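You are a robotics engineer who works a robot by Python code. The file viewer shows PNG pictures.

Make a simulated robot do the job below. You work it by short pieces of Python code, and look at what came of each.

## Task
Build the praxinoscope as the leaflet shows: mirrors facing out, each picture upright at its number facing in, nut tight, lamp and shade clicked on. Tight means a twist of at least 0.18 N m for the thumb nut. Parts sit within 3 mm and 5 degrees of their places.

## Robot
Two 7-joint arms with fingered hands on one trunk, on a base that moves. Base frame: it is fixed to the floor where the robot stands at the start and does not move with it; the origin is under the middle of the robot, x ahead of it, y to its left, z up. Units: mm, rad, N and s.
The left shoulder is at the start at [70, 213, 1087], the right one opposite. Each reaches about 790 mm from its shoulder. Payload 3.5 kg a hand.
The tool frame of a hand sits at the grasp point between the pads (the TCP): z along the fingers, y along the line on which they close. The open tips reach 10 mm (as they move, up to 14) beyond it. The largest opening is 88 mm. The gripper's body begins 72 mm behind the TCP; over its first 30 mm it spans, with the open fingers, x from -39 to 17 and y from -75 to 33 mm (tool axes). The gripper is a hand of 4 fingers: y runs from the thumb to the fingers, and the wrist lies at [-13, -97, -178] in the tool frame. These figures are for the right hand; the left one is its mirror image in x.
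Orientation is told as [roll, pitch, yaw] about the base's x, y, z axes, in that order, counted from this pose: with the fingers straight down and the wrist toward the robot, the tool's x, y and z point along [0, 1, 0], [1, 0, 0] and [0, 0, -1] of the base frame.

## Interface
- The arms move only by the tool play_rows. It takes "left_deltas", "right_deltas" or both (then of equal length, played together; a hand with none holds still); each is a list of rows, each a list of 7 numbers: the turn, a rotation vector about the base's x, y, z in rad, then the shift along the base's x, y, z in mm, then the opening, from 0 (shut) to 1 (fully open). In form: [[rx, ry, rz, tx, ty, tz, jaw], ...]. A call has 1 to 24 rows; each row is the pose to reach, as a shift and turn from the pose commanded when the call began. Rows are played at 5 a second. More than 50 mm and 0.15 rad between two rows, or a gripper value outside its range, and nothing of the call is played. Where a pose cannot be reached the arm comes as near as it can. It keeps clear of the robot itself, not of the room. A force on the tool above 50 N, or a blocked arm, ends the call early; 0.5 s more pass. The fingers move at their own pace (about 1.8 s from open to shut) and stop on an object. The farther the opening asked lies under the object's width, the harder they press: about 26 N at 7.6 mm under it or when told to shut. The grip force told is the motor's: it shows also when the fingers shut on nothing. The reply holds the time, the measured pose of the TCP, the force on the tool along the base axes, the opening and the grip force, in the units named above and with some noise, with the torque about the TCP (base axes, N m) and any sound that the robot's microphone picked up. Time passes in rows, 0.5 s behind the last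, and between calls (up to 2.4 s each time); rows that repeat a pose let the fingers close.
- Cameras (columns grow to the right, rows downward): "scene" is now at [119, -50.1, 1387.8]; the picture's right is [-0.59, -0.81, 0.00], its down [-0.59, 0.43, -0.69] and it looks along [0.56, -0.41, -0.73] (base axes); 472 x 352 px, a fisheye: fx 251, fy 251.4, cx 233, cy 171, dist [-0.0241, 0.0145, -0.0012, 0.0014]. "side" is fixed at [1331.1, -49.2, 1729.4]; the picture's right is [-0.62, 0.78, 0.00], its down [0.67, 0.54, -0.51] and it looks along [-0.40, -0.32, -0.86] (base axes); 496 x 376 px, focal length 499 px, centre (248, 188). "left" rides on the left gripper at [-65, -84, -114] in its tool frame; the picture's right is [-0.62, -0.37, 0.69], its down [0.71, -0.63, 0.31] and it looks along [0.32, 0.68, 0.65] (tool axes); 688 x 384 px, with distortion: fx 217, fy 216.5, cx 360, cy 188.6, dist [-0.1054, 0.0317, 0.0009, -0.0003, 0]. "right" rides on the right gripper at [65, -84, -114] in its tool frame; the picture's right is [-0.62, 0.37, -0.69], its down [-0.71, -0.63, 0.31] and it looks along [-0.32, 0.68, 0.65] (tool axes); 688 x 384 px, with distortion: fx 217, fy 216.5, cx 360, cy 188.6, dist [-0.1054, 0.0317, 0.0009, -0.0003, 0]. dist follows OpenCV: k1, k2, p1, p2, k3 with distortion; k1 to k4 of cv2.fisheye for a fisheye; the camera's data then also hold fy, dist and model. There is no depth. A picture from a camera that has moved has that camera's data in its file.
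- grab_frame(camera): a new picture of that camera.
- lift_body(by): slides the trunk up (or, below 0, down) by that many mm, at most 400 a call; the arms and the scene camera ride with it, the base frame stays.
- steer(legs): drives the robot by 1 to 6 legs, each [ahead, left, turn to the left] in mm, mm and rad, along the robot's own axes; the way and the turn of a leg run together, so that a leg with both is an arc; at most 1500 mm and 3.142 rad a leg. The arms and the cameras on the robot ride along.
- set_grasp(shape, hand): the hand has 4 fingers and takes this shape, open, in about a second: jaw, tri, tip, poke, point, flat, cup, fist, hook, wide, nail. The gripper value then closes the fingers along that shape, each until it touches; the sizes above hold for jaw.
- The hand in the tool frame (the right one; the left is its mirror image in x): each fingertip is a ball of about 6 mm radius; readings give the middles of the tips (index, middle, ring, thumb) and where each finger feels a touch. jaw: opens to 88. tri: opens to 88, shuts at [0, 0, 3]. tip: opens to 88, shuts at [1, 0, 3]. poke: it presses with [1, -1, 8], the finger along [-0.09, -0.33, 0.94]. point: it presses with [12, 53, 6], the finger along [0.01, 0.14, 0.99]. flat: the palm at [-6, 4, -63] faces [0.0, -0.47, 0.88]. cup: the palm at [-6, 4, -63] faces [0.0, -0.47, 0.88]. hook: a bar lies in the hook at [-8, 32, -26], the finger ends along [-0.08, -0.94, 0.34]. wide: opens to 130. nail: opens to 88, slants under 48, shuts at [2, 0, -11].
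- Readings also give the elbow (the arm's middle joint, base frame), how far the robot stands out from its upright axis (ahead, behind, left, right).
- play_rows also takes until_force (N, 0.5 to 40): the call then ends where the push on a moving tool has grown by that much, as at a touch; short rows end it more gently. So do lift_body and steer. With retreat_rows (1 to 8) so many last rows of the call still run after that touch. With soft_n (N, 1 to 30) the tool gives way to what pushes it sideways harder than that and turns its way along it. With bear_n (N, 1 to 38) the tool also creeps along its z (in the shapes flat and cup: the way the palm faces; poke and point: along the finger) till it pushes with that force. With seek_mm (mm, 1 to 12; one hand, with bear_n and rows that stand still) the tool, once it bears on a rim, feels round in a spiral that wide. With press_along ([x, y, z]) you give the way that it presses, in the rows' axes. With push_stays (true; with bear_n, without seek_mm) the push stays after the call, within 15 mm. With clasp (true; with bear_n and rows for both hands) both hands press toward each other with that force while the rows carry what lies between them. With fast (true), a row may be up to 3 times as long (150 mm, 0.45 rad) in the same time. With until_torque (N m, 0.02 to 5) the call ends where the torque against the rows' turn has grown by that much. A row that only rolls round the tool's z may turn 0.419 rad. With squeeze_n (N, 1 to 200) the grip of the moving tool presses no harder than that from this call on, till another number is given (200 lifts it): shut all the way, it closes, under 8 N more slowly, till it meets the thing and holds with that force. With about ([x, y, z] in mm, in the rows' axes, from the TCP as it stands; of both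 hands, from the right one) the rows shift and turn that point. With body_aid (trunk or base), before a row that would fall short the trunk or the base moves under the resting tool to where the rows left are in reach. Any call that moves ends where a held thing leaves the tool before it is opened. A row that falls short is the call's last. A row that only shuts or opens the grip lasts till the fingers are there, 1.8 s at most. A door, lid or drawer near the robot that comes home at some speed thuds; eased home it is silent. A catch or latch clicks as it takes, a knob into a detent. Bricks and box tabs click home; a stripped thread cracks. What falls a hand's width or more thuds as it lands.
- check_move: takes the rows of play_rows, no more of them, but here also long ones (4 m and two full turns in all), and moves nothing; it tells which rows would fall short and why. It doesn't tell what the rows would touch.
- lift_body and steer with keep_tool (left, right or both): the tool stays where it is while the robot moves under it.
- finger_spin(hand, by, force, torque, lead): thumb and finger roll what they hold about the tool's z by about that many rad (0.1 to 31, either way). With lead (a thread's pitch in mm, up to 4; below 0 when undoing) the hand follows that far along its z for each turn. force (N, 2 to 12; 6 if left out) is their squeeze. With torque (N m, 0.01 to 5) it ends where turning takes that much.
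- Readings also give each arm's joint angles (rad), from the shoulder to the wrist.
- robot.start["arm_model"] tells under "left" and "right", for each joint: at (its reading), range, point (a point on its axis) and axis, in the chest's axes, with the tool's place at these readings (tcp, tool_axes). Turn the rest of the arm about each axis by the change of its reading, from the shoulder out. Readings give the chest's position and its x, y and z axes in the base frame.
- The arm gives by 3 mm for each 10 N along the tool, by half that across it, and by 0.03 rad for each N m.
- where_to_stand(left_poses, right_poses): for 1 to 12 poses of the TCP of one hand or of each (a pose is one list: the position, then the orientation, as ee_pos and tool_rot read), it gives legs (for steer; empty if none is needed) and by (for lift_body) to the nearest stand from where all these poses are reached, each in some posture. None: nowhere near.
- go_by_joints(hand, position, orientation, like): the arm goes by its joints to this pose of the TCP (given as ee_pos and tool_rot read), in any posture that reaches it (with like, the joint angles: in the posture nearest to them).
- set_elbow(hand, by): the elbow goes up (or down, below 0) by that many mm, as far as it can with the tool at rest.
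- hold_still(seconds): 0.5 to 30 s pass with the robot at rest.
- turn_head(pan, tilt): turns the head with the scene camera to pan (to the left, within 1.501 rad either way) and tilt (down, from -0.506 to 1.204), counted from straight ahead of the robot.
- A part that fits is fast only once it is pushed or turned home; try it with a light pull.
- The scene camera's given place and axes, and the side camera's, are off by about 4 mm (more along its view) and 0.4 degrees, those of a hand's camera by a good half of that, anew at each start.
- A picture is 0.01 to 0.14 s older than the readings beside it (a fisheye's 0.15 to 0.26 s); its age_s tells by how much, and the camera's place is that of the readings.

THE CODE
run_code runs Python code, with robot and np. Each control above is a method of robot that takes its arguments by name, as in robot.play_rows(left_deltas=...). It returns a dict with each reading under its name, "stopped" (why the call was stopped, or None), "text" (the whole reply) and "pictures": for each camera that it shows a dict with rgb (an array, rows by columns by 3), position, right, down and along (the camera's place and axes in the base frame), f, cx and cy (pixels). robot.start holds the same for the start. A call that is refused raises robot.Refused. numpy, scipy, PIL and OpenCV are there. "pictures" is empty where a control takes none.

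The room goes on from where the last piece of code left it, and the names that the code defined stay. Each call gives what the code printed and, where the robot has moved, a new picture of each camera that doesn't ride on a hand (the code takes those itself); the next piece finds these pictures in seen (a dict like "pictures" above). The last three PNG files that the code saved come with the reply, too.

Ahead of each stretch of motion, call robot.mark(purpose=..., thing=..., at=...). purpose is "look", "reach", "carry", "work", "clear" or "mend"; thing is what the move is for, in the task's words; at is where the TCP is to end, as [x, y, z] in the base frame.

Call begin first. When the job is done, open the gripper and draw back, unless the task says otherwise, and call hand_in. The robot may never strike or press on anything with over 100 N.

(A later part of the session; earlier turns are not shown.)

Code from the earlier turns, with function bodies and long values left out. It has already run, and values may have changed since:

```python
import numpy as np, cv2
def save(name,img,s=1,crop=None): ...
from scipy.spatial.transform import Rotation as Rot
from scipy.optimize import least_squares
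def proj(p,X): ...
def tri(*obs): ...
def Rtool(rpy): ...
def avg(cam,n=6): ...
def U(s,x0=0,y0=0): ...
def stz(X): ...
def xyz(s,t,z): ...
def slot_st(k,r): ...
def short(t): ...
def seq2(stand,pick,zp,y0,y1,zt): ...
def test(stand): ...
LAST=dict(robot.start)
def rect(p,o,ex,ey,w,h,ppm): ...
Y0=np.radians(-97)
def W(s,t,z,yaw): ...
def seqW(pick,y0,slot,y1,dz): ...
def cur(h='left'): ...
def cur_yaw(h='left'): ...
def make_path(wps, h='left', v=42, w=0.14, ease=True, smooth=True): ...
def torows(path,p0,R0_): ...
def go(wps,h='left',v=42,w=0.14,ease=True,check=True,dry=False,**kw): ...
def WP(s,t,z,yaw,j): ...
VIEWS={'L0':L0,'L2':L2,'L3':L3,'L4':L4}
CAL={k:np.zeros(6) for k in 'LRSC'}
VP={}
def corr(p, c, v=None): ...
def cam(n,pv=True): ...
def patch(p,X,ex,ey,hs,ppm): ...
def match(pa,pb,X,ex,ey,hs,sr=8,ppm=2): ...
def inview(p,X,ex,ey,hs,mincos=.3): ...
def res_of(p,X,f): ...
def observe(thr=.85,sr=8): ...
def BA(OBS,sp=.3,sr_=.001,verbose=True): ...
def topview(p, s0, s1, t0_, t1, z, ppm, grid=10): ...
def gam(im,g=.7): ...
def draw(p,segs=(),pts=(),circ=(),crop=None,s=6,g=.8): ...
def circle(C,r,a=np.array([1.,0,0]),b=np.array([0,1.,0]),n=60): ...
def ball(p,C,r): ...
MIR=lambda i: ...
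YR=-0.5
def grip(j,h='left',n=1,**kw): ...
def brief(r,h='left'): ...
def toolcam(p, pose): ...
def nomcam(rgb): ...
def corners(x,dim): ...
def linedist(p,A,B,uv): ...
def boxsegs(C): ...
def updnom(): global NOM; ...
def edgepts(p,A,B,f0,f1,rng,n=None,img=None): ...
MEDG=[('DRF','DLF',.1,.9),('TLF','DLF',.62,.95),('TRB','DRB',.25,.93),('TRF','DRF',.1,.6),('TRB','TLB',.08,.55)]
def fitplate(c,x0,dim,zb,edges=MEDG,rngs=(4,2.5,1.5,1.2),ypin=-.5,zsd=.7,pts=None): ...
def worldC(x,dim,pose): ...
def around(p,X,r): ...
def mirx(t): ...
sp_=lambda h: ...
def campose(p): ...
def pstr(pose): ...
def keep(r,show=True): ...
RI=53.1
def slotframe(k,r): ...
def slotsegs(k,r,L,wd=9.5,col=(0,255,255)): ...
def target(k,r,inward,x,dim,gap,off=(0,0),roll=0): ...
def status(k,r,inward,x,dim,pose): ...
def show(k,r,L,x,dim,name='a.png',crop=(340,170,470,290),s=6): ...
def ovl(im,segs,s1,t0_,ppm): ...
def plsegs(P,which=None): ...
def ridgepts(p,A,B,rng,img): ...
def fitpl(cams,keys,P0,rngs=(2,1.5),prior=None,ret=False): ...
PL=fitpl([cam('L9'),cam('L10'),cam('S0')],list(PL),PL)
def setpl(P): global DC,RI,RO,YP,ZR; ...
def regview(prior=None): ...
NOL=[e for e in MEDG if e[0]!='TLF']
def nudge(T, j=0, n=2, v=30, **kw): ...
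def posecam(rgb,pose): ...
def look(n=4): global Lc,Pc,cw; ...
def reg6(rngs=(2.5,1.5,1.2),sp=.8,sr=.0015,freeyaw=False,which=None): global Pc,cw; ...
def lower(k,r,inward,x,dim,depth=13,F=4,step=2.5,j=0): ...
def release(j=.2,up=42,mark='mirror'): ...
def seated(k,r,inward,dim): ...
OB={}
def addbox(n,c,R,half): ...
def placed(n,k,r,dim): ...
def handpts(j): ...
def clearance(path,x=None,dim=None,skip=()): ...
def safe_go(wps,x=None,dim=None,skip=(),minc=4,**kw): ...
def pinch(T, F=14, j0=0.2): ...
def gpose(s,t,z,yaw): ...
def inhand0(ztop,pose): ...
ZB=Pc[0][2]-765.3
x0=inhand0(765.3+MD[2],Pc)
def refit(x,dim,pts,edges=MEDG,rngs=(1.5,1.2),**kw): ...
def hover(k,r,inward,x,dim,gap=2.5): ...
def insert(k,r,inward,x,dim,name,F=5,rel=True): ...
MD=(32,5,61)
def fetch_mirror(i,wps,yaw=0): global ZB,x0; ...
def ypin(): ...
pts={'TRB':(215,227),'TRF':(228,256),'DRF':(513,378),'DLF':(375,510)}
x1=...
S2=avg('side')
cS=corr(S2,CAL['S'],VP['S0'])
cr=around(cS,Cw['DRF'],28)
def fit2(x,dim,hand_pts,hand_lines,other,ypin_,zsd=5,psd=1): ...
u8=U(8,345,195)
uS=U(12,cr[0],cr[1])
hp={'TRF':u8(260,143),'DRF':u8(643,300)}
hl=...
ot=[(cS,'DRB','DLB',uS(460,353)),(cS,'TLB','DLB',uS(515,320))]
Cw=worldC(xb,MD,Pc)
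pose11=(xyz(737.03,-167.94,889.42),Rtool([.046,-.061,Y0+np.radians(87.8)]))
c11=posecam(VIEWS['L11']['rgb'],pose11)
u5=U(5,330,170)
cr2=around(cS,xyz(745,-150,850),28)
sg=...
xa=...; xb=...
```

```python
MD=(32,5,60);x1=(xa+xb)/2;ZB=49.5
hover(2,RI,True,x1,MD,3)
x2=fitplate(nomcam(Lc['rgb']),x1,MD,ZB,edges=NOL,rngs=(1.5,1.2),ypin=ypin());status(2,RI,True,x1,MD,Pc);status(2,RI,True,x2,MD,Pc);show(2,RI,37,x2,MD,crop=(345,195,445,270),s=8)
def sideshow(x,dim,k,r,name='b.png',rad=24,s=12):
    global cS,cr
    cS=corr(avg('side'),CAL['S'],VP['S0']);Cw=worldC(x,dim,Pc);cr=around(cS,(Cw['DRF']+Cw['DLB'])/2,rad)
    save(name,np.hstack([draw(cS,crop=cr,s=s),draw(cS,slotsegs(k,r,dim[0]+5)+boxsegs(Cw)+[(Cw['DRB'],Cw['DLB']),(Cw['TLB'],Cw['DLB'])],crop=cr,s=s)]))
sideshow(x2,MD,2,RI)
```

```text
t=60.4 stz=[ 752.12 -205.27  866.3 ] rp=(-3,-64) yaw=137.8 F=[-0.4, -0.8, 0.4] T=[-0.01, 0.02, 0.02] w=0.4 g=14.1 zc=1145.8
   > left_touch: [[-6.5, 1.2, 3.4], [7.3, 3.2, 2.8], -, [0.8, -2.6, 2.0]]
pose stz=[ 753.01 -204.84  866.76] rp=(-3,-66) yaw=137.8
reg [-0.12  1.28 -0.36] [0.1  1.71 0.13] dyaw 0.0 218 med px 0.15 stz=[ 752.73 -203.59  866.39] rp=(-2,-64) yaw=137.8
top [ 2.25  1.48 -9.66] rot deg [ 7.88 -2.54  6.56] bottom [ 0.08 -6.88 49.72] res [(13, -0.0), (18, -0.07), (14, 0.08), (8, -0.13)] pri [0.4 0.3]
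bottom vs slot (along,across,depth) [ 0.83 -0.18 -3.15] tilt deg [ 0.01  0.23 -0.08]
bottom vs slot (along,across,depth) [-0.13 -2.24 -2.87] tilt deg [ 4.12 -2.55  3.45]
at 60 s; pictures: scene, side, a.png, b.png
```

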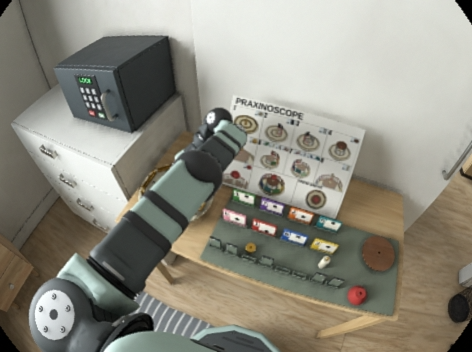

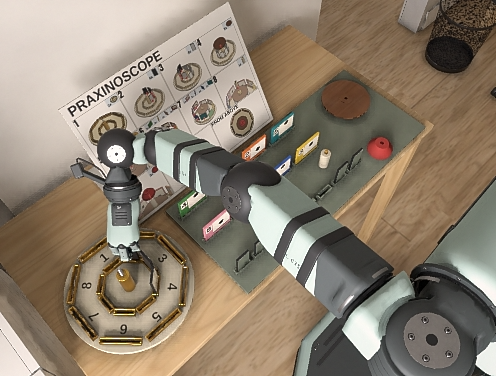

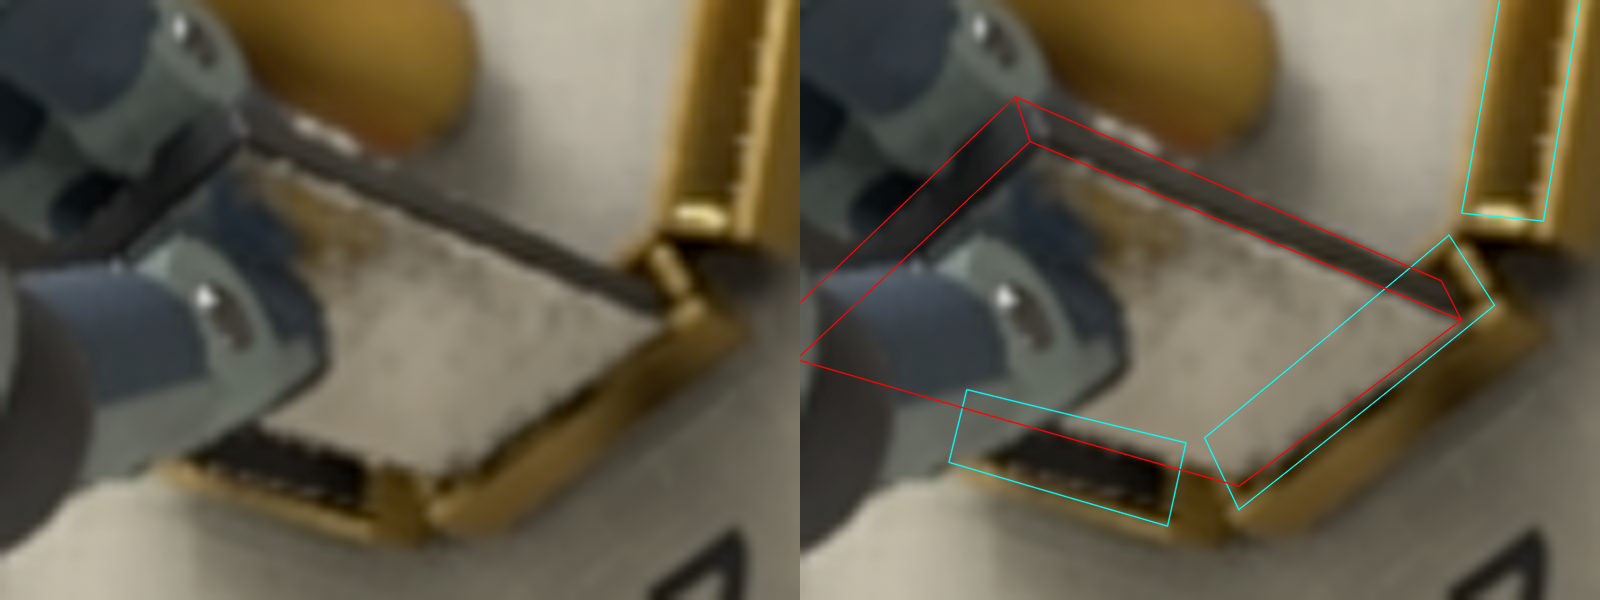

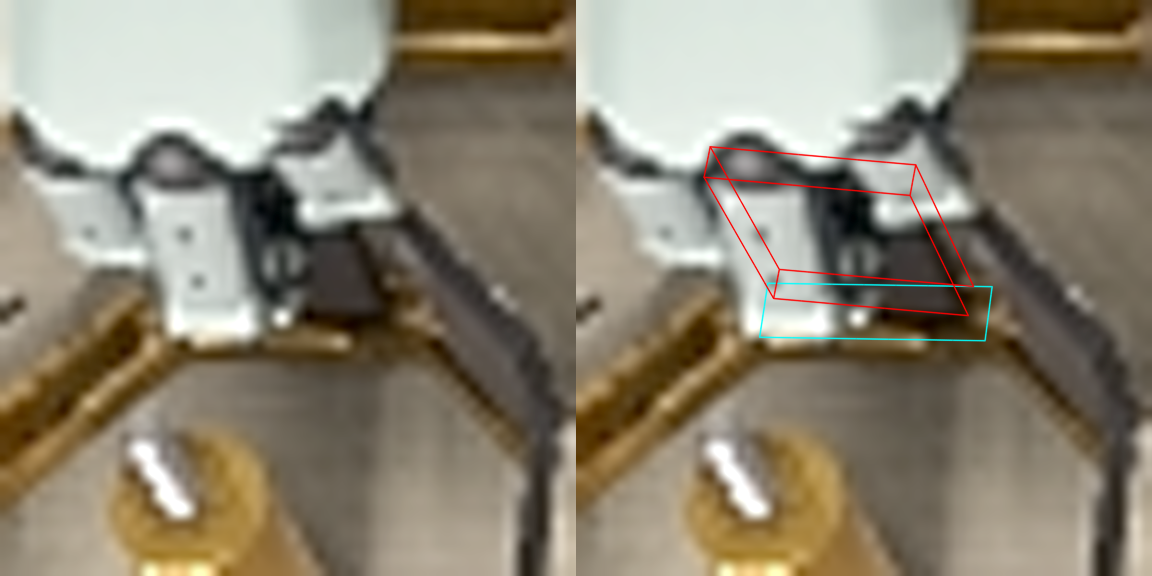

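```python
hp={'TRF':u8(246,148),'DRF':u8(668,322),'DLF':u8(452,478)}
hl=[('TRB','DRB',u8(400,172)),('TRB','DRB',u8(600,262)),('TRF','DRF',u8(450,229)),('TRF','TLF',u8(130,252)),('TRB','TLB',u8(140,180)),('DRF','DLF',u8(560,402)),('TLF','DLF',u8(280,428))]
uS=U(12,cr[0],cr[1]);ot=[(cS,'DRB','DLB',uS(345,314)),(cS,'TLB','DLB',uS(370,280))]
xa=fit2(x1,MD,hp,hl,[],ypin(),zsd=1.5);xb=fit2(x1,MD,hp,hl,ot,ypin(),zsd=1.5)
x2=fitplate(nomcam(Lc['rgb']),xb,MD,ZB,edges=MEDG,rngs=(1.2,),ypin=ypin())
for x_ in(xa,xb,x2):status(2,RI,True,x_,MD,Pc)
show(2,RI,37,xb,MD,crop=(345,195,445,270),s=8)
```

```text
top [ 1.78  1.64 -8.04] rot [ 7.82 -2.8   8.73] bottom [-0.51 -6.7  51.34] res [ 0.  -0.4  1.3  0.1 -1.1  0.  -0.2  1.  -0.5 -1.1  1.  -0.3 -0.8 -0.1  1.2]
top [ 1.64  1.4  -8.35] rot [ 7.75 -2.75  8.68] bottom [-0.61 -6.87 51.03] res [ 0.  -0.4  1.3  0.1 -1.1  0.2 -0.2  1.1 -0.5 -1.1  0.9 -0.2 -1.  -0.6 -0.5  0.2  1. ]
top [ 1.8   1.48 -9.39] rot deg [ 8.   -2.79  8.81] bottom [-0.46 -7.07 49.95] res [(13, 0.01), (8, -0.23), (17, 0.09), (15, -0.01), (5, -0.02)] pri [0.4 0.6]
bottom vs slot (along,across,depth) [-0.71 -1.92 -1.27] tilt deg [ 4.05 -2.74  5.62]
bottom vs slot (along,across,depth) [-0.82 -2.1  -1.56] tilt deg [ 3.99 -2.69  5.57]
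bottom vs slot (along,across,depth) [-0.68 -2.38 -2.63] tilt deg [ 4.24 -2.74  5.7 ]
at 60 s; pictures: a.png
```

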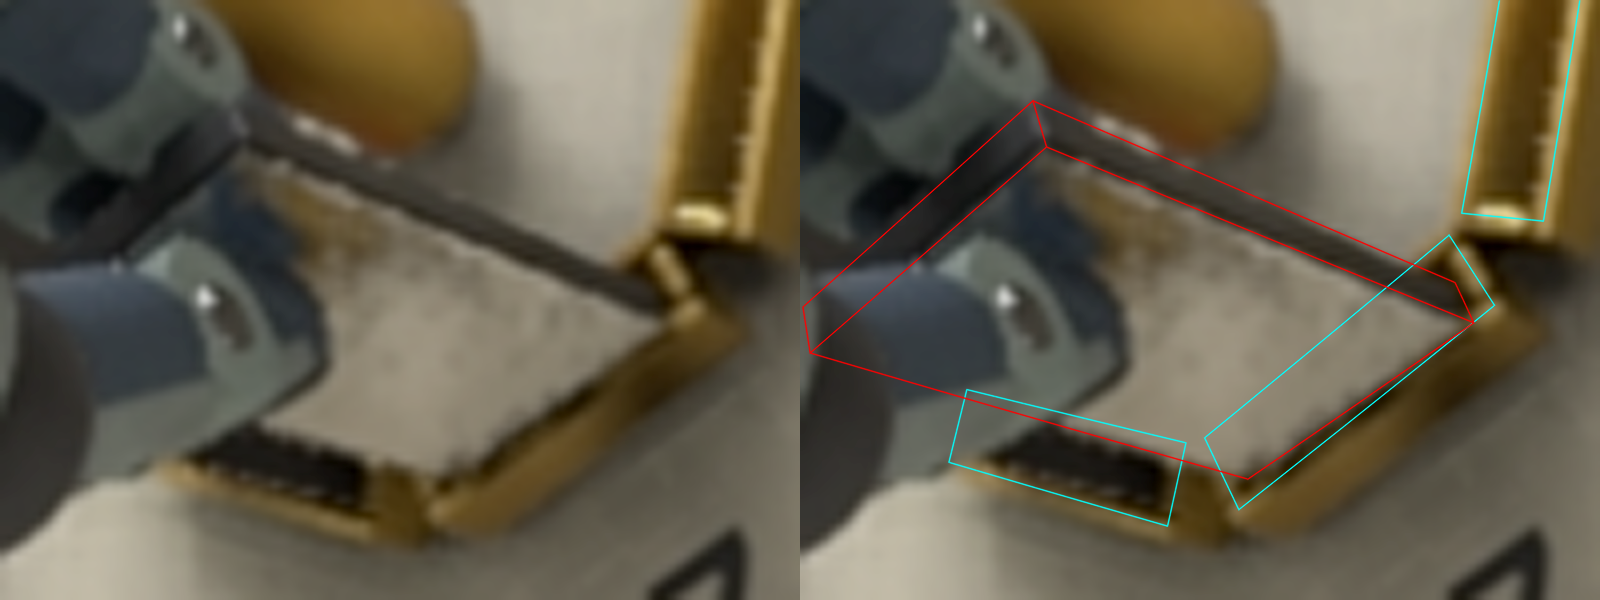

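```python
x1=xb;ZB=51
hover(2,RI,True,x1,MD,2.5)
x2=fitplate(nomcam(Lc['rgb']),x1,MD,ZB,edges=MEDG+[('TRF','TLF',.1,.45)],rngs=(2,1.5,1.2),ypin=ypin(),zsd=1.5);status(2,RI,True,x1,MD,Pc);status(2,RI,True,x2,MD,Pc);show(2,RI,37,x2,MD,crop=(345,195,445,270),s=8)
print(LAST['left_fingertips'])
```

```text
t=61.1 stz=[ 752.69 -207.42  867.5 ] rp=(37,-134) yaw=143.4 F=[0.5, -0.6, 0.0] T=[0.0, 0.02, 0.01] w=0.1 g=13.9 zc=1145.8
   > left_touch: [[-7.1, 1.2, 3.1], [7.2, 2.8, 2.9], -, [1.7, -2.8, 3.5]]
pose stz=[ 752.17 -207.45  867.76] rp=(37,-135) yaw=143.4
reg [ 0.58  0.66 -0.14] [-0.21  1.53 -0.44] dyaw 0.0 216 med px 0.16 stz=[ 752.67 -206.73  867.62] rp=(38,-134) yaw=143.4
top [ 1.67  1.42 -8.11] rot deg [ 8.16 -2.55  9.76] bottom [-0.25 -7.27 51.22] res [(13, -0.0), (8, -0.16), (18, -0.01), (15, 0.08), (7, 0.5), (7, -0.24)] pri [0.1 0.1]
bottom vs slot (along,across,depth) [-0.79 -1.02 -2.68] tilt deg [ 0.25 -0.03 -0.22]
bottom vs slot (along,across,depth) [-0.48 -1.45 -2.45] tilt deg [0.7  0.21 0.83]
[[-7.3, 4.1, 2.6], [7.2, 6.6, 3.9], [21.2, -3.1, -55.6], [0.9, -6.7, 1.8]]
at 61 s; pictures: scene, side, a.png
```

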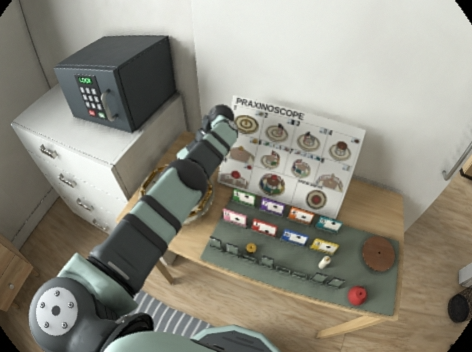

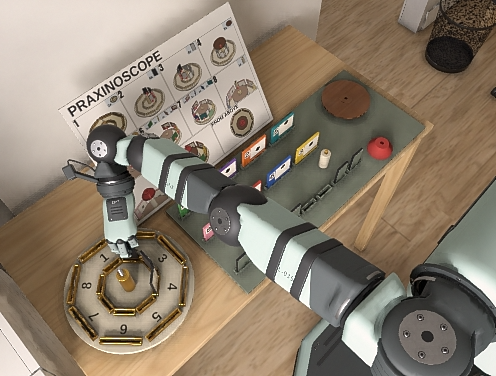

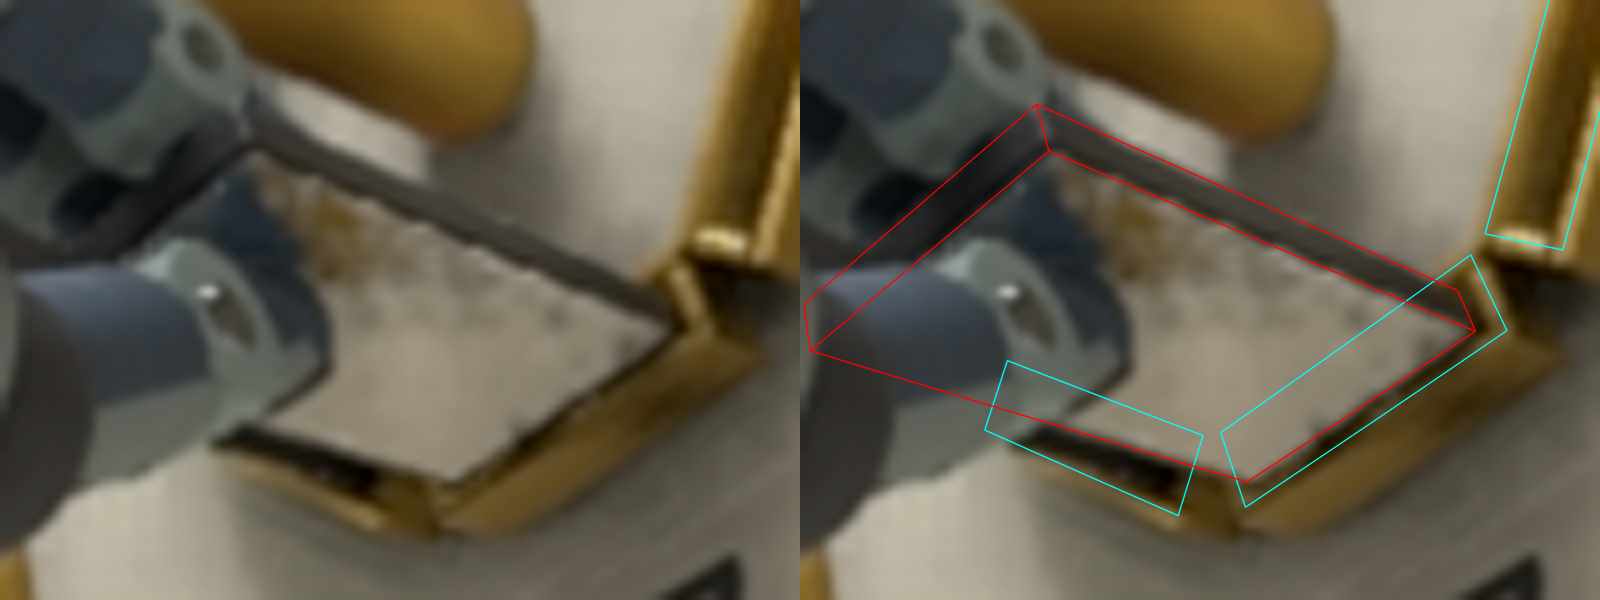

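```python
def insert(k,r,inward,x,dim,name,F=5,rel=True):
    lower(k,r,inward,x,dim,depth=16,F=F);look();reg6();e,a=status(k,r,inward,x,dim,Pc)
    if e[2]>8.5 and rel:
        release(mark=name);placed(('M' if r<80 else 'P')+str(k),k,r,dim);look();reg6()
        crop=(330,150,490,310);save('a.png',np.hstack([draw(cw,crop=crop,s=4),draw(cw,boxsegs(seated(k,r,inward,dim)),crop=crop,s=4)]));return True
    show(k,r,dim[0]+5,x,dim);print('NOT RELEASED');return False
insert(2,RI,True,x2,MD,'mirror in slot 2',F=4)
```

```text
STOPPED: stopped in row 8 (left hand): the force on the tool changed by as much as was asked; the commanded pose now lies on the row's line, as far along as the tool got
t=63.3 stz=[ 752.13 -206.17  854.6 ] rp=(31,-144) yaw=143.9 F=[-1.1, 0.1, 1.3] T=[-0.03, -0.04, 0.03] w=0.1 g=14.4 zc=1147.8
   > left_touch: [[-6.4, 0.8, 2.9], [7.6, 2.1, 3.3], -, [-0.2, -4.0, 2.8]]
   > stopped in row 8 (left hand): the force on the tool changed by as much as was asked; the commanded pose now lies on the row's line, as far along as the tool got
pose stz=[ 752.88 -206.33  854.78] rp=(32,-144) yaw=143.9
reg [-0.61  0.29 -0.35] [ 0.16  1.56 -1.2 ] dyaw 0.0 182 med px 0.22 stz=[ 752.24 -206.11  854.43] rp=(33,-143) yaw=143.9
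bottom vs slot (along,across,depth) [ 0.09 -0.82 10.75] tilt deg [0.13 0.03 0.38]
t=65.8 stz=[ 752.68 -204.9   895.7 ] rp=(31,-142) yaw=143.9 F=[0.7, 0.7, -0.1] T=[0.0, 0.03, 0.0] w=18.0 g=0.1 zc=1150.4
pose stz=[ 753.36 -204.85  895.97] rp=(31,-142) yaw=143.9
reg [-0.52  0.4  -0.32] [ 0.41  1.78 -1.35] dyaw 0.0 221 med px 0.23 stz=[ 752.79 -204.51  895.65] rp=(33,-141) yaw=143.8
at 66 s; pictures: scene, side, a.png
```

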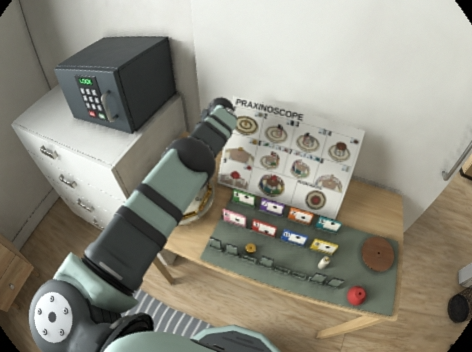

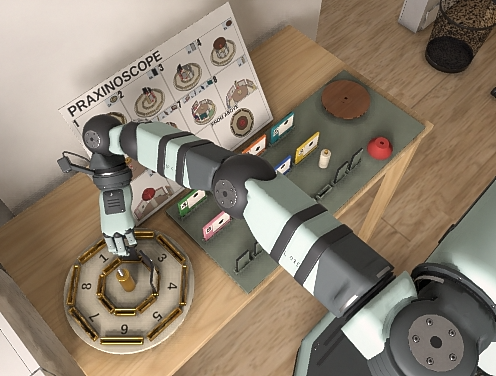

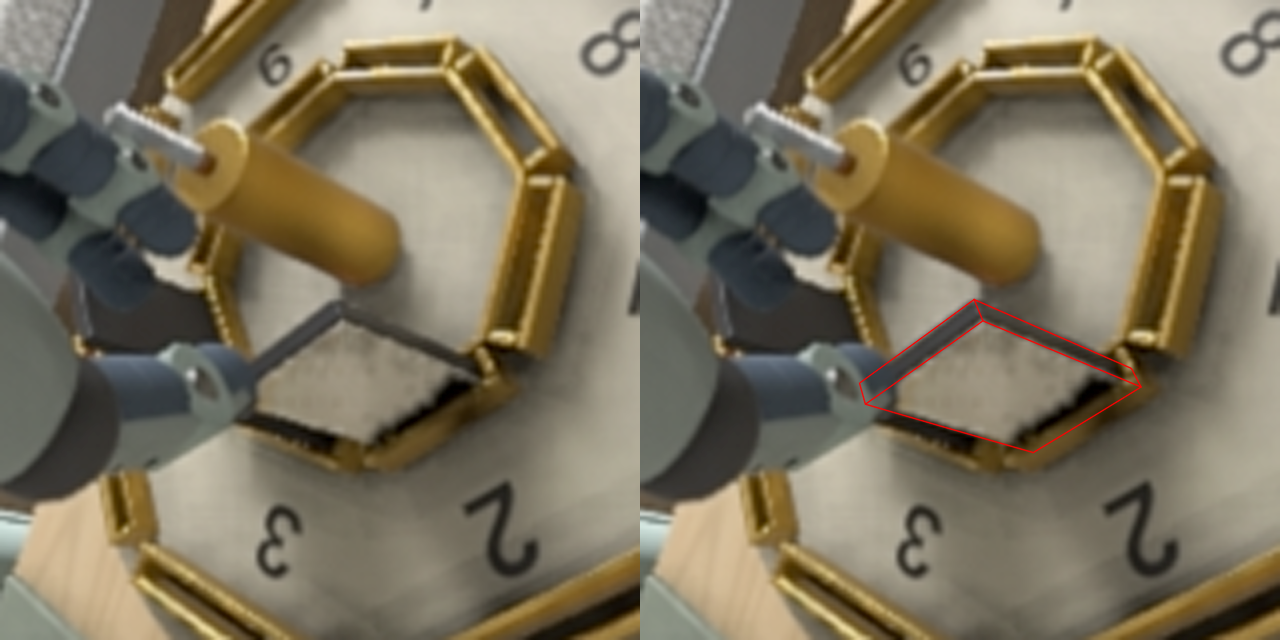

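```python
c=nomcam(Lc['rgb']);ppm=5
im=gam(rect(c,[0,-90,-110],[0,1,0],[0,0,1],140,130,ppm)).copy()
for y in range(-80,50,10):
    cv2.putText(im,str(y),((y+90)*ppm-12,12),0,.4,(255,255,0),1)
    for z in range(-100,20,10):cv2.circle(im,((y+90)*ppm,(z+110)*ppm),1,(0,255,255),-1)
for z in range(-100,20,10):cv2.putText(im,str(z),(0,(z+110)*ppm+4),0,.4,(255,255,0),1)
# the open right hand seen in profile by the head camera at the start
cc=toolcam(cam('C0'),sp_('right'));print(cc['position'])
im2=gam(rect(cc,[0,-90,-110],[0,1,0],[0,0,1],160,130,ppm)).copy()
for y in range(-80,70,10):
    for z in range(-100,20,10):cv2.circle(im2,((y+90)*ppm,(z+110)*ppm),1,(0,255,255),-1)
save('a.png',np.hstack([im,im2]))
look();reg6(freeyaw=True)
```

```text
[ 398.34 -205.09 -330.56]
pose stz=[ 753.36 -204.85  895.97] rp=(31,-142) yaw=143.9
reg [-0.39  0.41 -0.26] [-0.    1.77  0.09] dyaw 1.04 238 med px 0.15 stz=[ 752.92 -204.49  895.71] rp=(32,-141) yaw=143.9
at 66 s; pictures: a.png
```

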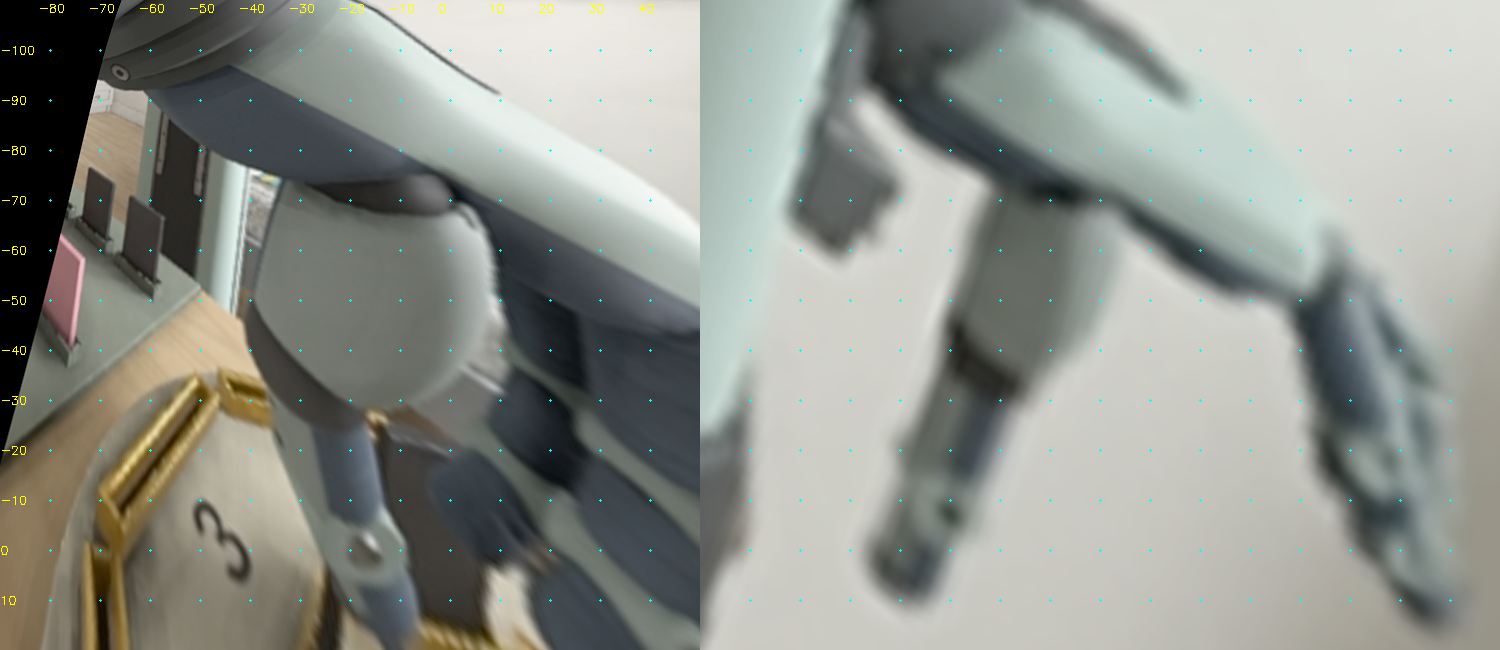

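```python
_reg6=reg6
def reg6(**kw):
    x=_reg6(freeyaw=True,**kw);PL['yaw']+=x[6];setpl(PL);print('  platter yaw',round(PL['yaw'],2));return x
look();reg6()
def handpts(j):
    g=44*j;return [((-7,6+g,3),6),((7,6+g,3),6),((0,-7-g,3),6),((-7,17+g*.8,-20),8),((7,17+g*.8,-20),8),((0,28+g*.5,-45),12),((0,-16-g*.7,-22),9),((22,8,-42),9),((0,-22-g*.2,-52),16),((-64,-84,-114),22),((13,-97,-178),50),((10,-20,-100),32)]
def fetch_mirror(i,wps,yaw=0,F=9):
    global ZB,x0
    s_,t_=MIR(i);G=gpose(s_,t_+.5,811,YR+yaw)
    robot.mark(purpose='reach',thing='mirror',at=list(map(float,G[0])))
    safe_go(wps+[(G[0]+[0,0,42],G[1],.2),(*G,.2)],skip=('m%d'%i,))
    look(2);assert np.linalg.norm(Pc[0]-G[0])<5
    pinch(G,F);OB.pop('m%d'%i);assert LAST['left_grasp_force']>F*.6 and 'left_touch' in LAST
    look(2);ZB=Pc[0][2]-766.8;x0=np.r_[0,.5,ZB-MD[2],np.radians([3,0,0])]
fetch_mirror(0,[WP(715,-180,905,152,.2),WP(615,-68,880,178,.2)],yaw=180)
print(LAST['left_joint angles']);save('a.png',draw(nomcam(Lc['rgb']),boxsegs(corners(x0,MD)),crop=(330,170,470,290),s=6))
```

```text
pose stz=[ 753.36 -204.85  895.97] rp=(31,-142) yaw=143.9
reg [-0.39  0.41 -0.27] [0.   1.8  0.09] dyaw 1.04 239 med px 0.15 stz=[ 752.92 -204.49  895.7 ] rp=(32,-141) yaw=143.9
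  platter yaw 0.64
clearance [('m1', 18.2), ('M2', 25.0), ('M3', 26.3), ('screw', 26.5)]
t=68.7 stz=[592.64 -51.86 811.6 ] rp=(-3,-2) yaw=179.8 F=[-0.8, 0.6, -0.3] T=[-0.02, 0.03, -0.03] w=18.0 g=0.1 zc=1148.4
pose stz=[593.04 -51.91 812.21] rp=(-3,-2) yaw=179.8
t=70.6 stz=[593.21 -50.78 809.9 ] rp=(4,0) yaw=179.2 F=[-0.8, 1.2, -0.3] T=[-0.03, -0.01, -0.02] w=7.2 g=9.3 zc=1148.4
   > left_mean force: [-0.16, 0.12, -0.22]
   > left_touch: [[-7.4, 3.5, 1.4], [7.5, 2.9, 1.4], -, [0.8, -1.9, 2.4]]
   > right_mean force: [-0.02, -0.33, -0.18]
pose stz=[593.83 -50.24 810.65] rp=(4,-0) yaw=179.3
[1.895, 0.164, 0.541, 1.546, 0.833, -0.958, 2.766]
at 71 s; pictures: scene, side, a.png
```

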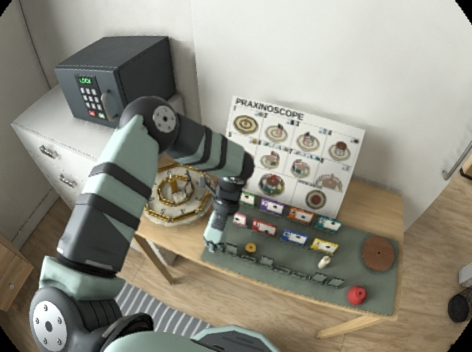

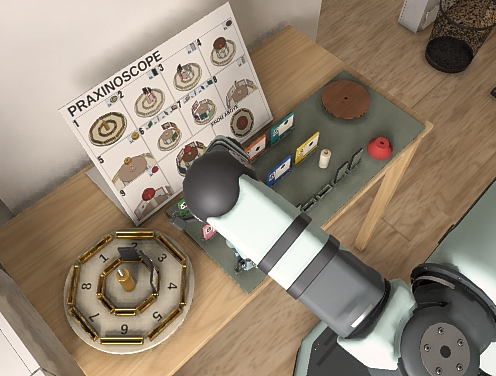

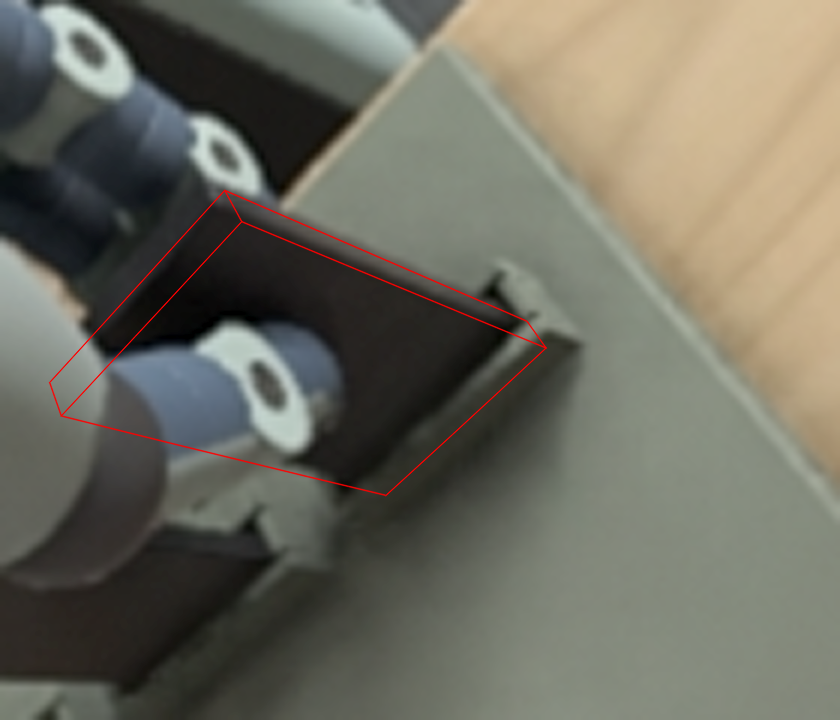

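```python
x0=np.r_[0,.8,ZB-MD[2],np.radians([1,0,0])]
T=target(1,RI,False,x0,MD,24);st_=stz(T[0]);print(st_)
robot.mark(purpose='carry',thing='mirror to slot 1',at=list(map(float,T[0]-[0,0,34])))
p,R=cur();s_,t_,_=stz(p)
safe_go([(p+[0,0,14],R,0),(p+[0,0,35],R,0),WP(s_+8,t_-6,888,170,0),WP(665,-150,922,100,0),WP(745,-235,926,35,0),(xyz(st_[0],st_[1]-3,922),T[1],0),(*T,0)],x0,MD)
look();reg6();x1=fitplate(nomcam(Lc['rgb']),x0,MD,ZB,edges=[e for e in MEDG if e[:2]!=('TRF','DRF')],rngs=(5,3,2,1.2),ypin=ypin(),zsd=1.5);status(1,RI,False,x1,MD,Pc);show(1,RI,37,x1,MD,crop=(340,190,440,270),s=8)
```

```text
[ 790.02 -219.89  881.3 ]
clearance [('M2', 10.5), ('m1', 16.6), ('M3', 20.5), ('screw', 24.0)]
t=76.8 stz=[ 792.39 -218.16  880.7 ] rp=(0,-17) yaw=0.8 F=[0.0, 0.0, -0.2] T=[-0.02, -0.03, -0.03] w=6.3 g=9.2 zc=1149.5
   > left_touch: [[-7.2, 4.1, 2.0], [6.3, 3.1, 2.1], -, [0.2, -2.4, 2.1]]
pose stz=[ 792.6  -218.02  881.5 ] rp=(-1,-17) yaw=0.8
reg [ 0.2  -1.48 -0.78] [-0.54 -0.18 -0.05] dyaw 0.05 156 med px 0.21 stz=[ 792.98 -219.46  880.72] rp=(-0,-18) yaw=0.8
  platter yaw 0.68
top [  0.81   3.62 -16.34] rot deg [ 7.88 -3.02  1.65] bottom [-2.22 -4.65 43.01] res [(9, -0.12), (8, -0.12), (17, 0.04), (10, 0.05)] pri [-0.5 -0.6]
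bottom vs slot (along,across,depth) [  0.68  -4.81 -24.18] tilt deg [ 6.88 -3.03  1.58]
at 77 s; pictures: scene, side, a.png
```

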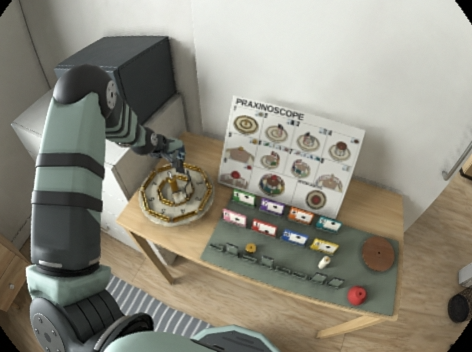

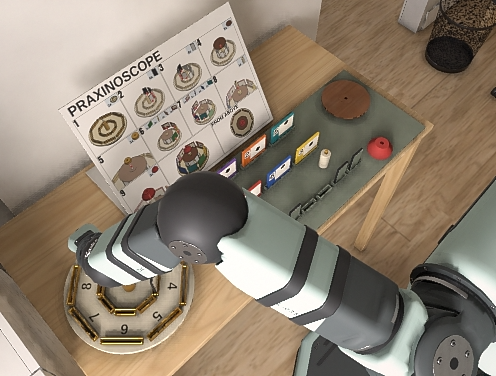

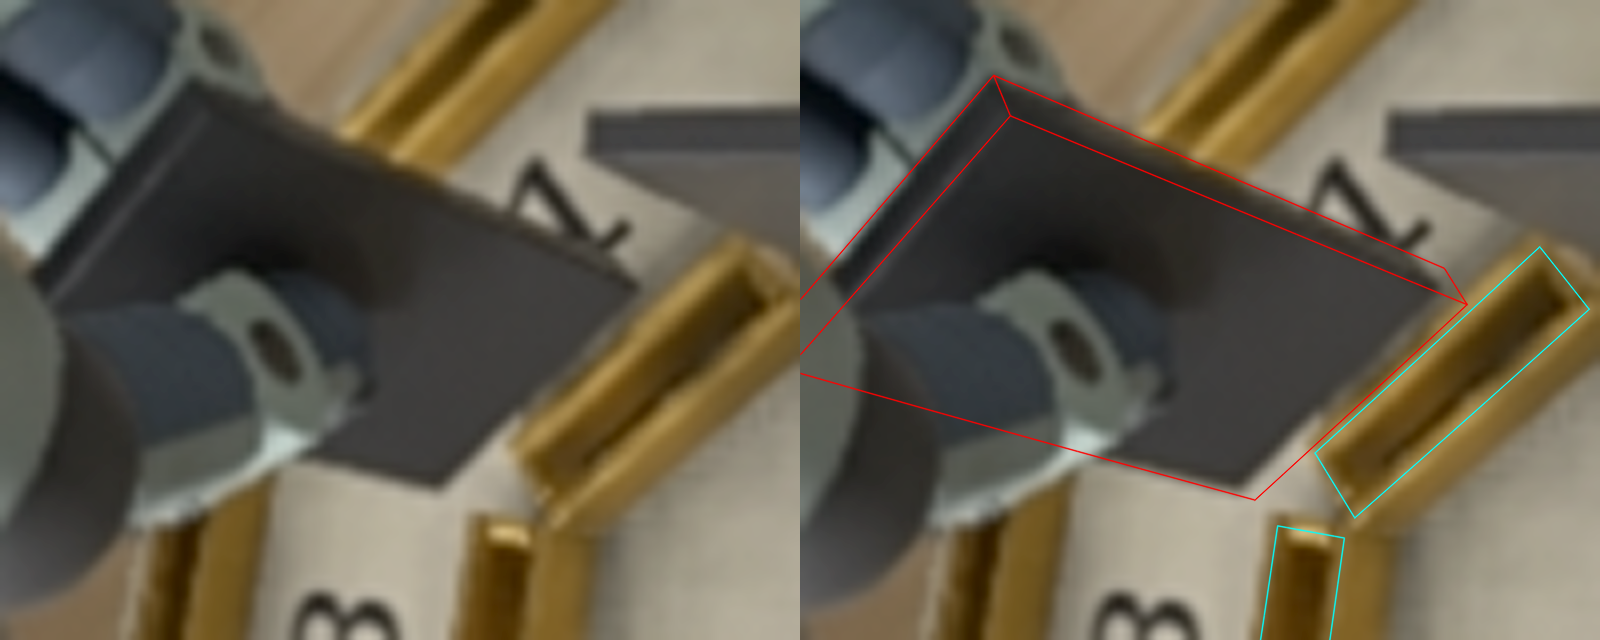

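```python
CR=(340,190,440,270);u8=U(8,340,190)
BEDG=[('DRF','DLF',.1,.9),('TLF','DLF',.65,.95),('TRB','DRB',.25,.9),('TRB','TLB',.08,.55)]
def refit(x,dim,pts,edges=MEDG,rngs=(1.3,1.1),zsd=1.5): return fitplate(nomcam(Lc['rgb']),x,dim,ZB,edges=edges,rngs=rngs,pts={k:u8(*v) for k,v in pts.items()},ypin=ypin(),zsd=zsd)
x1=refit(x0,MD,{'TRB':(193,77),'DRF':(640,288),'DLF':(440,491)},edges=BEDG);status(1,RI,False,x1,MD,Pc)
hover(1,RI,False,x1,MD,2.5)
x2=refit(x1,MD,{},edges=BEDG);status(1,RI,False,x1,MD,Pc);status(1,RI,False,x2,MD,Pc);show(1,RI,37,x2,MD,crop=CR,s=8)
```

```text
top [  0.72   2.64 -17.08] rot deg [ 4.65 -1.51 -1.15] bottom [-0.9  -2.22 42.7 ] res [(14, -0.03), (7, -0.13), (16, 0.05), (10, 0.04)] pri [-0.6 -0.8]
bottom vs slot (along,across,depth) [  2.    -2.38 -24.53] tilt deg [ 3.65 -1.55 -1.23]
t=78.3 stz=[ 788.29 -218.36  859.7 ] rp=(27,-84) yaw=-0.6 F=[0.3, 0.4, 0.2] T=[0.04, 0.01, -0.03] w=6.3 g=8.9 zc=1149.5
   > left_touch: [[-7.9, 4.2, 2.2], [7.0, 3.1, 1.9], -, [-0.7, -1.7, 1.8]]
pose stz=[ 788.01 -218.92  859.48] rp=(28,-84) yaw=-0.6
reg [ 0.28 -1.75 -0.39] [-0.94 -0.42 -0.1 ] dyaw 0.23 110 med px 0.27 stz=[ 788.5  -220.62  859.09] rp=(28,-85) yaw=-0.6
  platter yaw 0.91
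top [  0.77   3.11 -16.66] rot deg [ 5.37 -1.56 -0.98] bottom [-0.91 -2.49 43.06] res [(14, -0.02), (7, -0.18), (18, 0.03), (10, 0.04)] pri [-0.4 -0.5]
bottom vs slot (along,across,depth) [-1.52  1.61 -2.89] tilt deg [-0.24  0.05  0.29]
bottom vs slot (along,across,depth) [-1.52  1.37 -2.51] tilt deg [0.49 0.02 0.45]
at 78 s; pictures: scene, side, a.png
```

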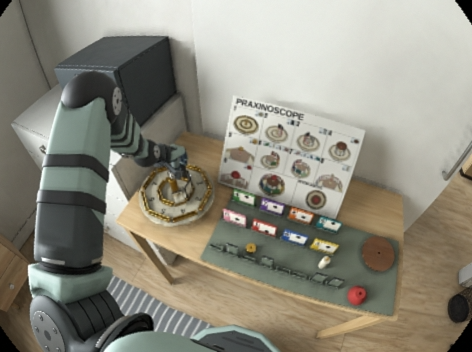

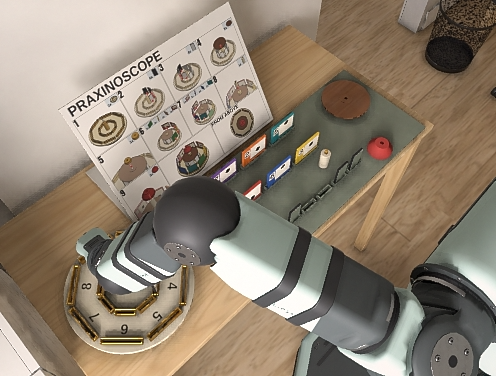

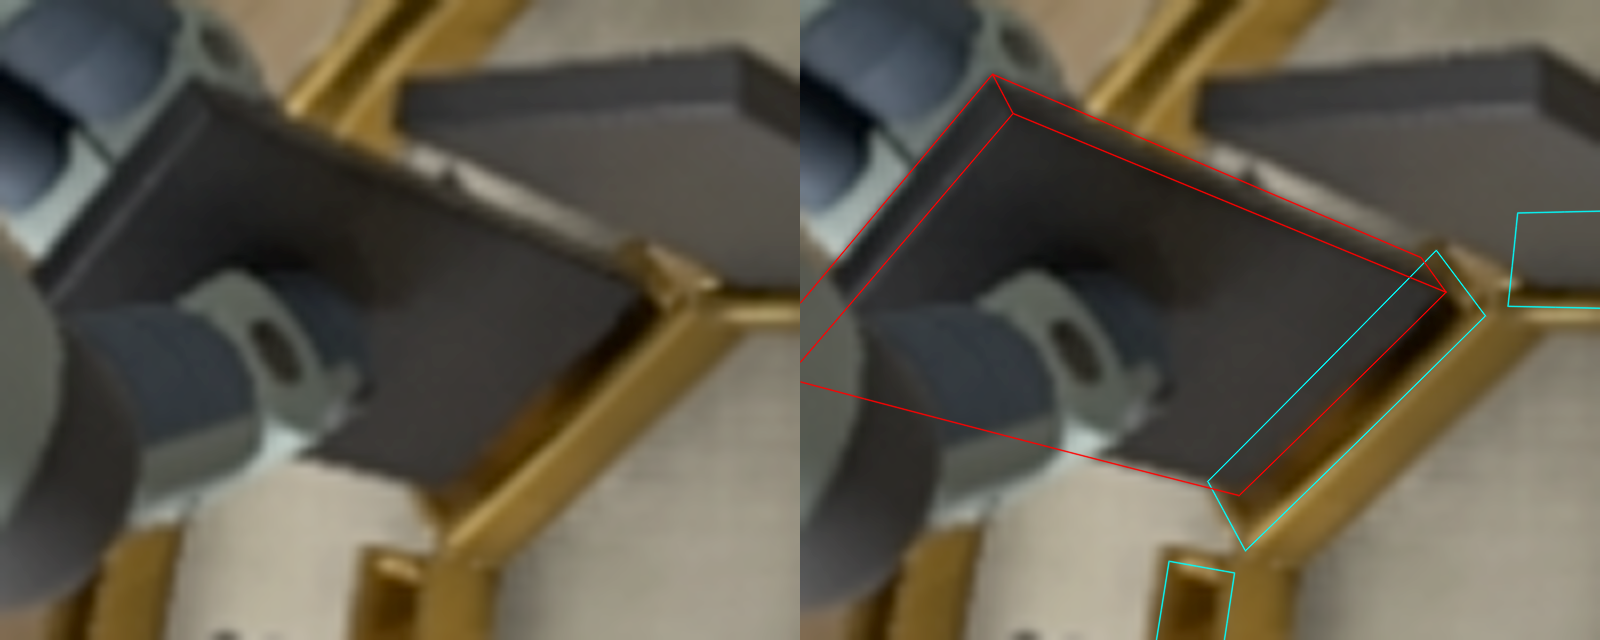

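```python
insert(1,RI,False,x1,MD,'mirror in slot 1',F=4)
```

```text
STOPPED: stopped in row 8 (left hand): the force on the tool changed by as much as was asked; the commanded pose now lies on the row's line, as far along as the tool got
t=80.5 stz=[ 789.75 -218.78  846.4 ] rp=(26,-81) yaw=-0.2 F=[1.2, -0.2, 1.4] T=[0.02, -0.02, 0.02] w=5.9 g=9.5 zc=1149.5
   > left_touch: [[-7.5, 4.7, 2.0], [8.1, 2.6, 2.0], -, [0.1, -2.2, 1.5]]
   > stopped in row 8 (left hand): the force on the tool changed by as much as was asked; the commanded pose now lies on the row's line, as far along as the tool got
pose stz=[ 789.44 -218.69  846.96] rp=(26,-82) yaw=-0.2
reg [ 0.37 -1.35 -1.71] [-0.65 -0.48 -0.09] dyaw -0.12 88 med px 0.17 stz=[ 789.97 -219.98  845.25] rp=(26,-82) yaw=-0.2
  platter yaw 0.79
bottom vs slot (along,across,depth) [ 0.01  0.88 10.95] tilt deg [-0.08 -0.04 -0.24]
t=82.7 stz=[ 789.18 -218.25  888.5 ] rp=(26,-81) yaw=-0.2 F=[0.2, -0.2, 0.4] T=[0.0, -0.02, 0.02] w=18.2 g=0.0 zc=1149.5
pose stz=[ 789.51 -218.13  888.42] rp=(26,-82) yaw=-0.2
reg [ 0.43 -0.78 -0.81] [-0.39 -0.22 -0.09] dyaw -0.14 149 med px 0.2 stz=[ 790.03 -218.85  887.61] rp=(26,-82) yaw=-0.2
  platter yaw 0.64
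at 83 s; pictures: scene, side, a.png
```

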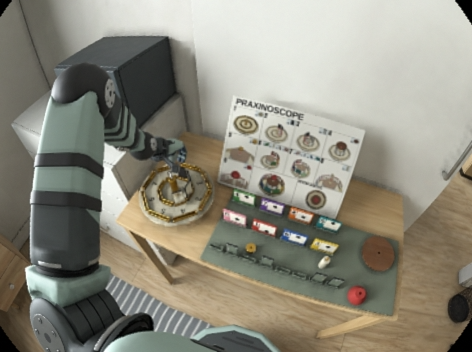

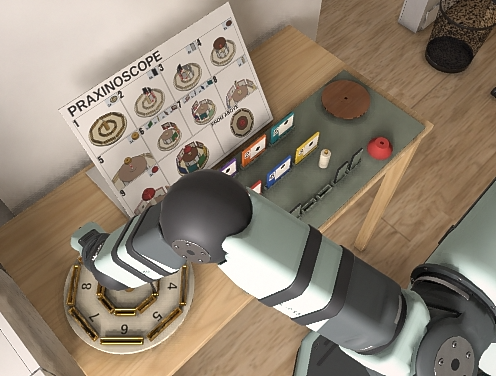

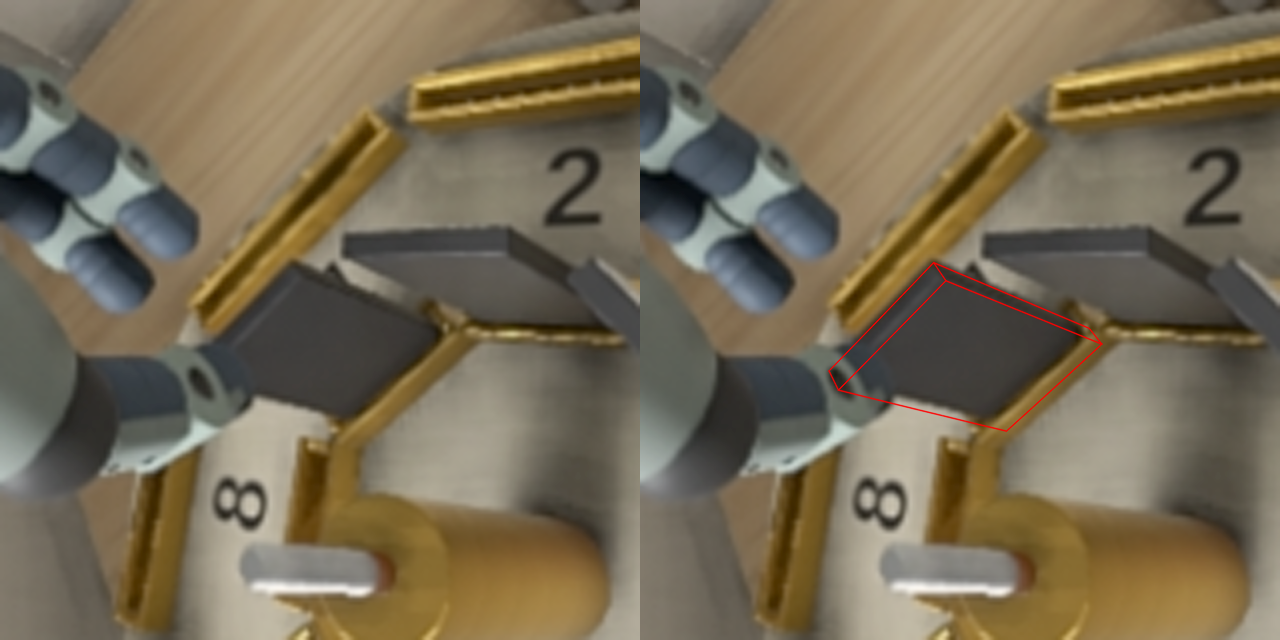

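```python
fetch_mirror(1,[WP(775,-220,912,8,.2),WP(660,-150,910,100,.2),WP(560,-62,875,176,.2)],yaw=180)
x0=np.r_[0,2,ZB-MD[2],np.radians([3,0,0])]
T=target(8,RI,False,x0,MD,24);st_=stz(T[0]);print(st_)
robot.mark(purpose='carry',thing='mirror to slot 8',at=list(map(float,T[0]-[0,0,34])))
p,R=cur();s_,t_,_=stz(p)
safe_go([(p+[0,0,14],R,0),(p+[0,0,35],R,0),WP(s_+8,t_-6,888,172,0),WP(660,-140,925,120,0),WP(770,-212,932,72,0),(xyz(st_[0],st_[1]-2,924),T[1],0),(*T,0)],x0,MD)
look();reg6();x1=fitplate(nomcam(Lc['rgb']),x0,MD,ZB,edges=BEDG,rngs=(3,2,1.2),ypin=ypin(),zsd=1.5);status(8,RI,False,x1,MD,Pc);show(8,RI,37,x1,MD,crop=CR,s=8)
```

```text
clearance [('screw', 19.0), ('M1', 22.5), ('col', 28.1), ('M2', 28.9)]
t=89.6 stz=[544.93 -48.95 810.5 ] rp=(-1,9) yaw=179.6 F=[0.5, 0.4, 0.9] T=[-0.03, 0.0, 0.05] w=18.2 g=0.0 zc=1147.4
pose stz=[545.38 -49.04 810.31] rp=(-1,8) yaw=179.7
t=91.7 stz=[541.76 -51.06 810.1 ] rp=(3,-4) yaw=179.6 F=[0.0, 1.0, 0.1] T=[0.0, 0.01, 0.02] w=1.9 g=9.3 zc=1147.4
   > left_mean force: [0.1, -0.07, 0.44]
   > left_touch: [[-8.4, 2.2, 3.1], [7.5, 1.3, 2.8], -, [-0.5, -2.7, 1.9]]
   > right_mean force: [-0.01, -0.11, 0.06]
pose stz=[542.87 -50.67 810.12] rp=(3,-4) yaw=179.6
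[ 826.46 -203.71  880.69]
clearance [('M1', 8.2), ('screw', 21.1), ('M3', 21.2), ('nut', 21.3)]
t=96.2 stz=[ 829.13 -203.87  881.9 ] rp=(-2,-53) yaw=45.5 F=[0.2, 0.7, 0.6] T=[0.01, 0.01, -0.03] w=1.9 g=9.1 zc=1146.6
   > left_touch: [[-8.3, 2.2, 2.4], [7.8, 1.2, 3.2], -, [-0.3, -3.5, 1.8]]
pose stz=[ 829.31 -203.99  882.11] rp=(-1,-53) yaw=45.5
reg [ 0.58  0.16 -1.31] [-0.37  0.26 -0.1 ] dyaw 0.03 156 med px 0.18 stz=[ 829.87 -203.76  880.8 ] rp=(-2,-53) yaw=45.5
  platter yaw 0.67
top [ -0.23   0.75 -17.26] rot deg [ 3.53 -1.73  0.64] bottom [-2.02 -2.96 42.59] res [(14, 0.01), (7, -0.18), (17, 0.03), (10, 0.04)] pri [-0.6 -0.5]
bottom vs slot (along,across,depth) [  0.24   0.66 -24.65] tilt deg [ 0.49 -1.8   0.88]
at 96 s; pictures: scene, side, a.png
```

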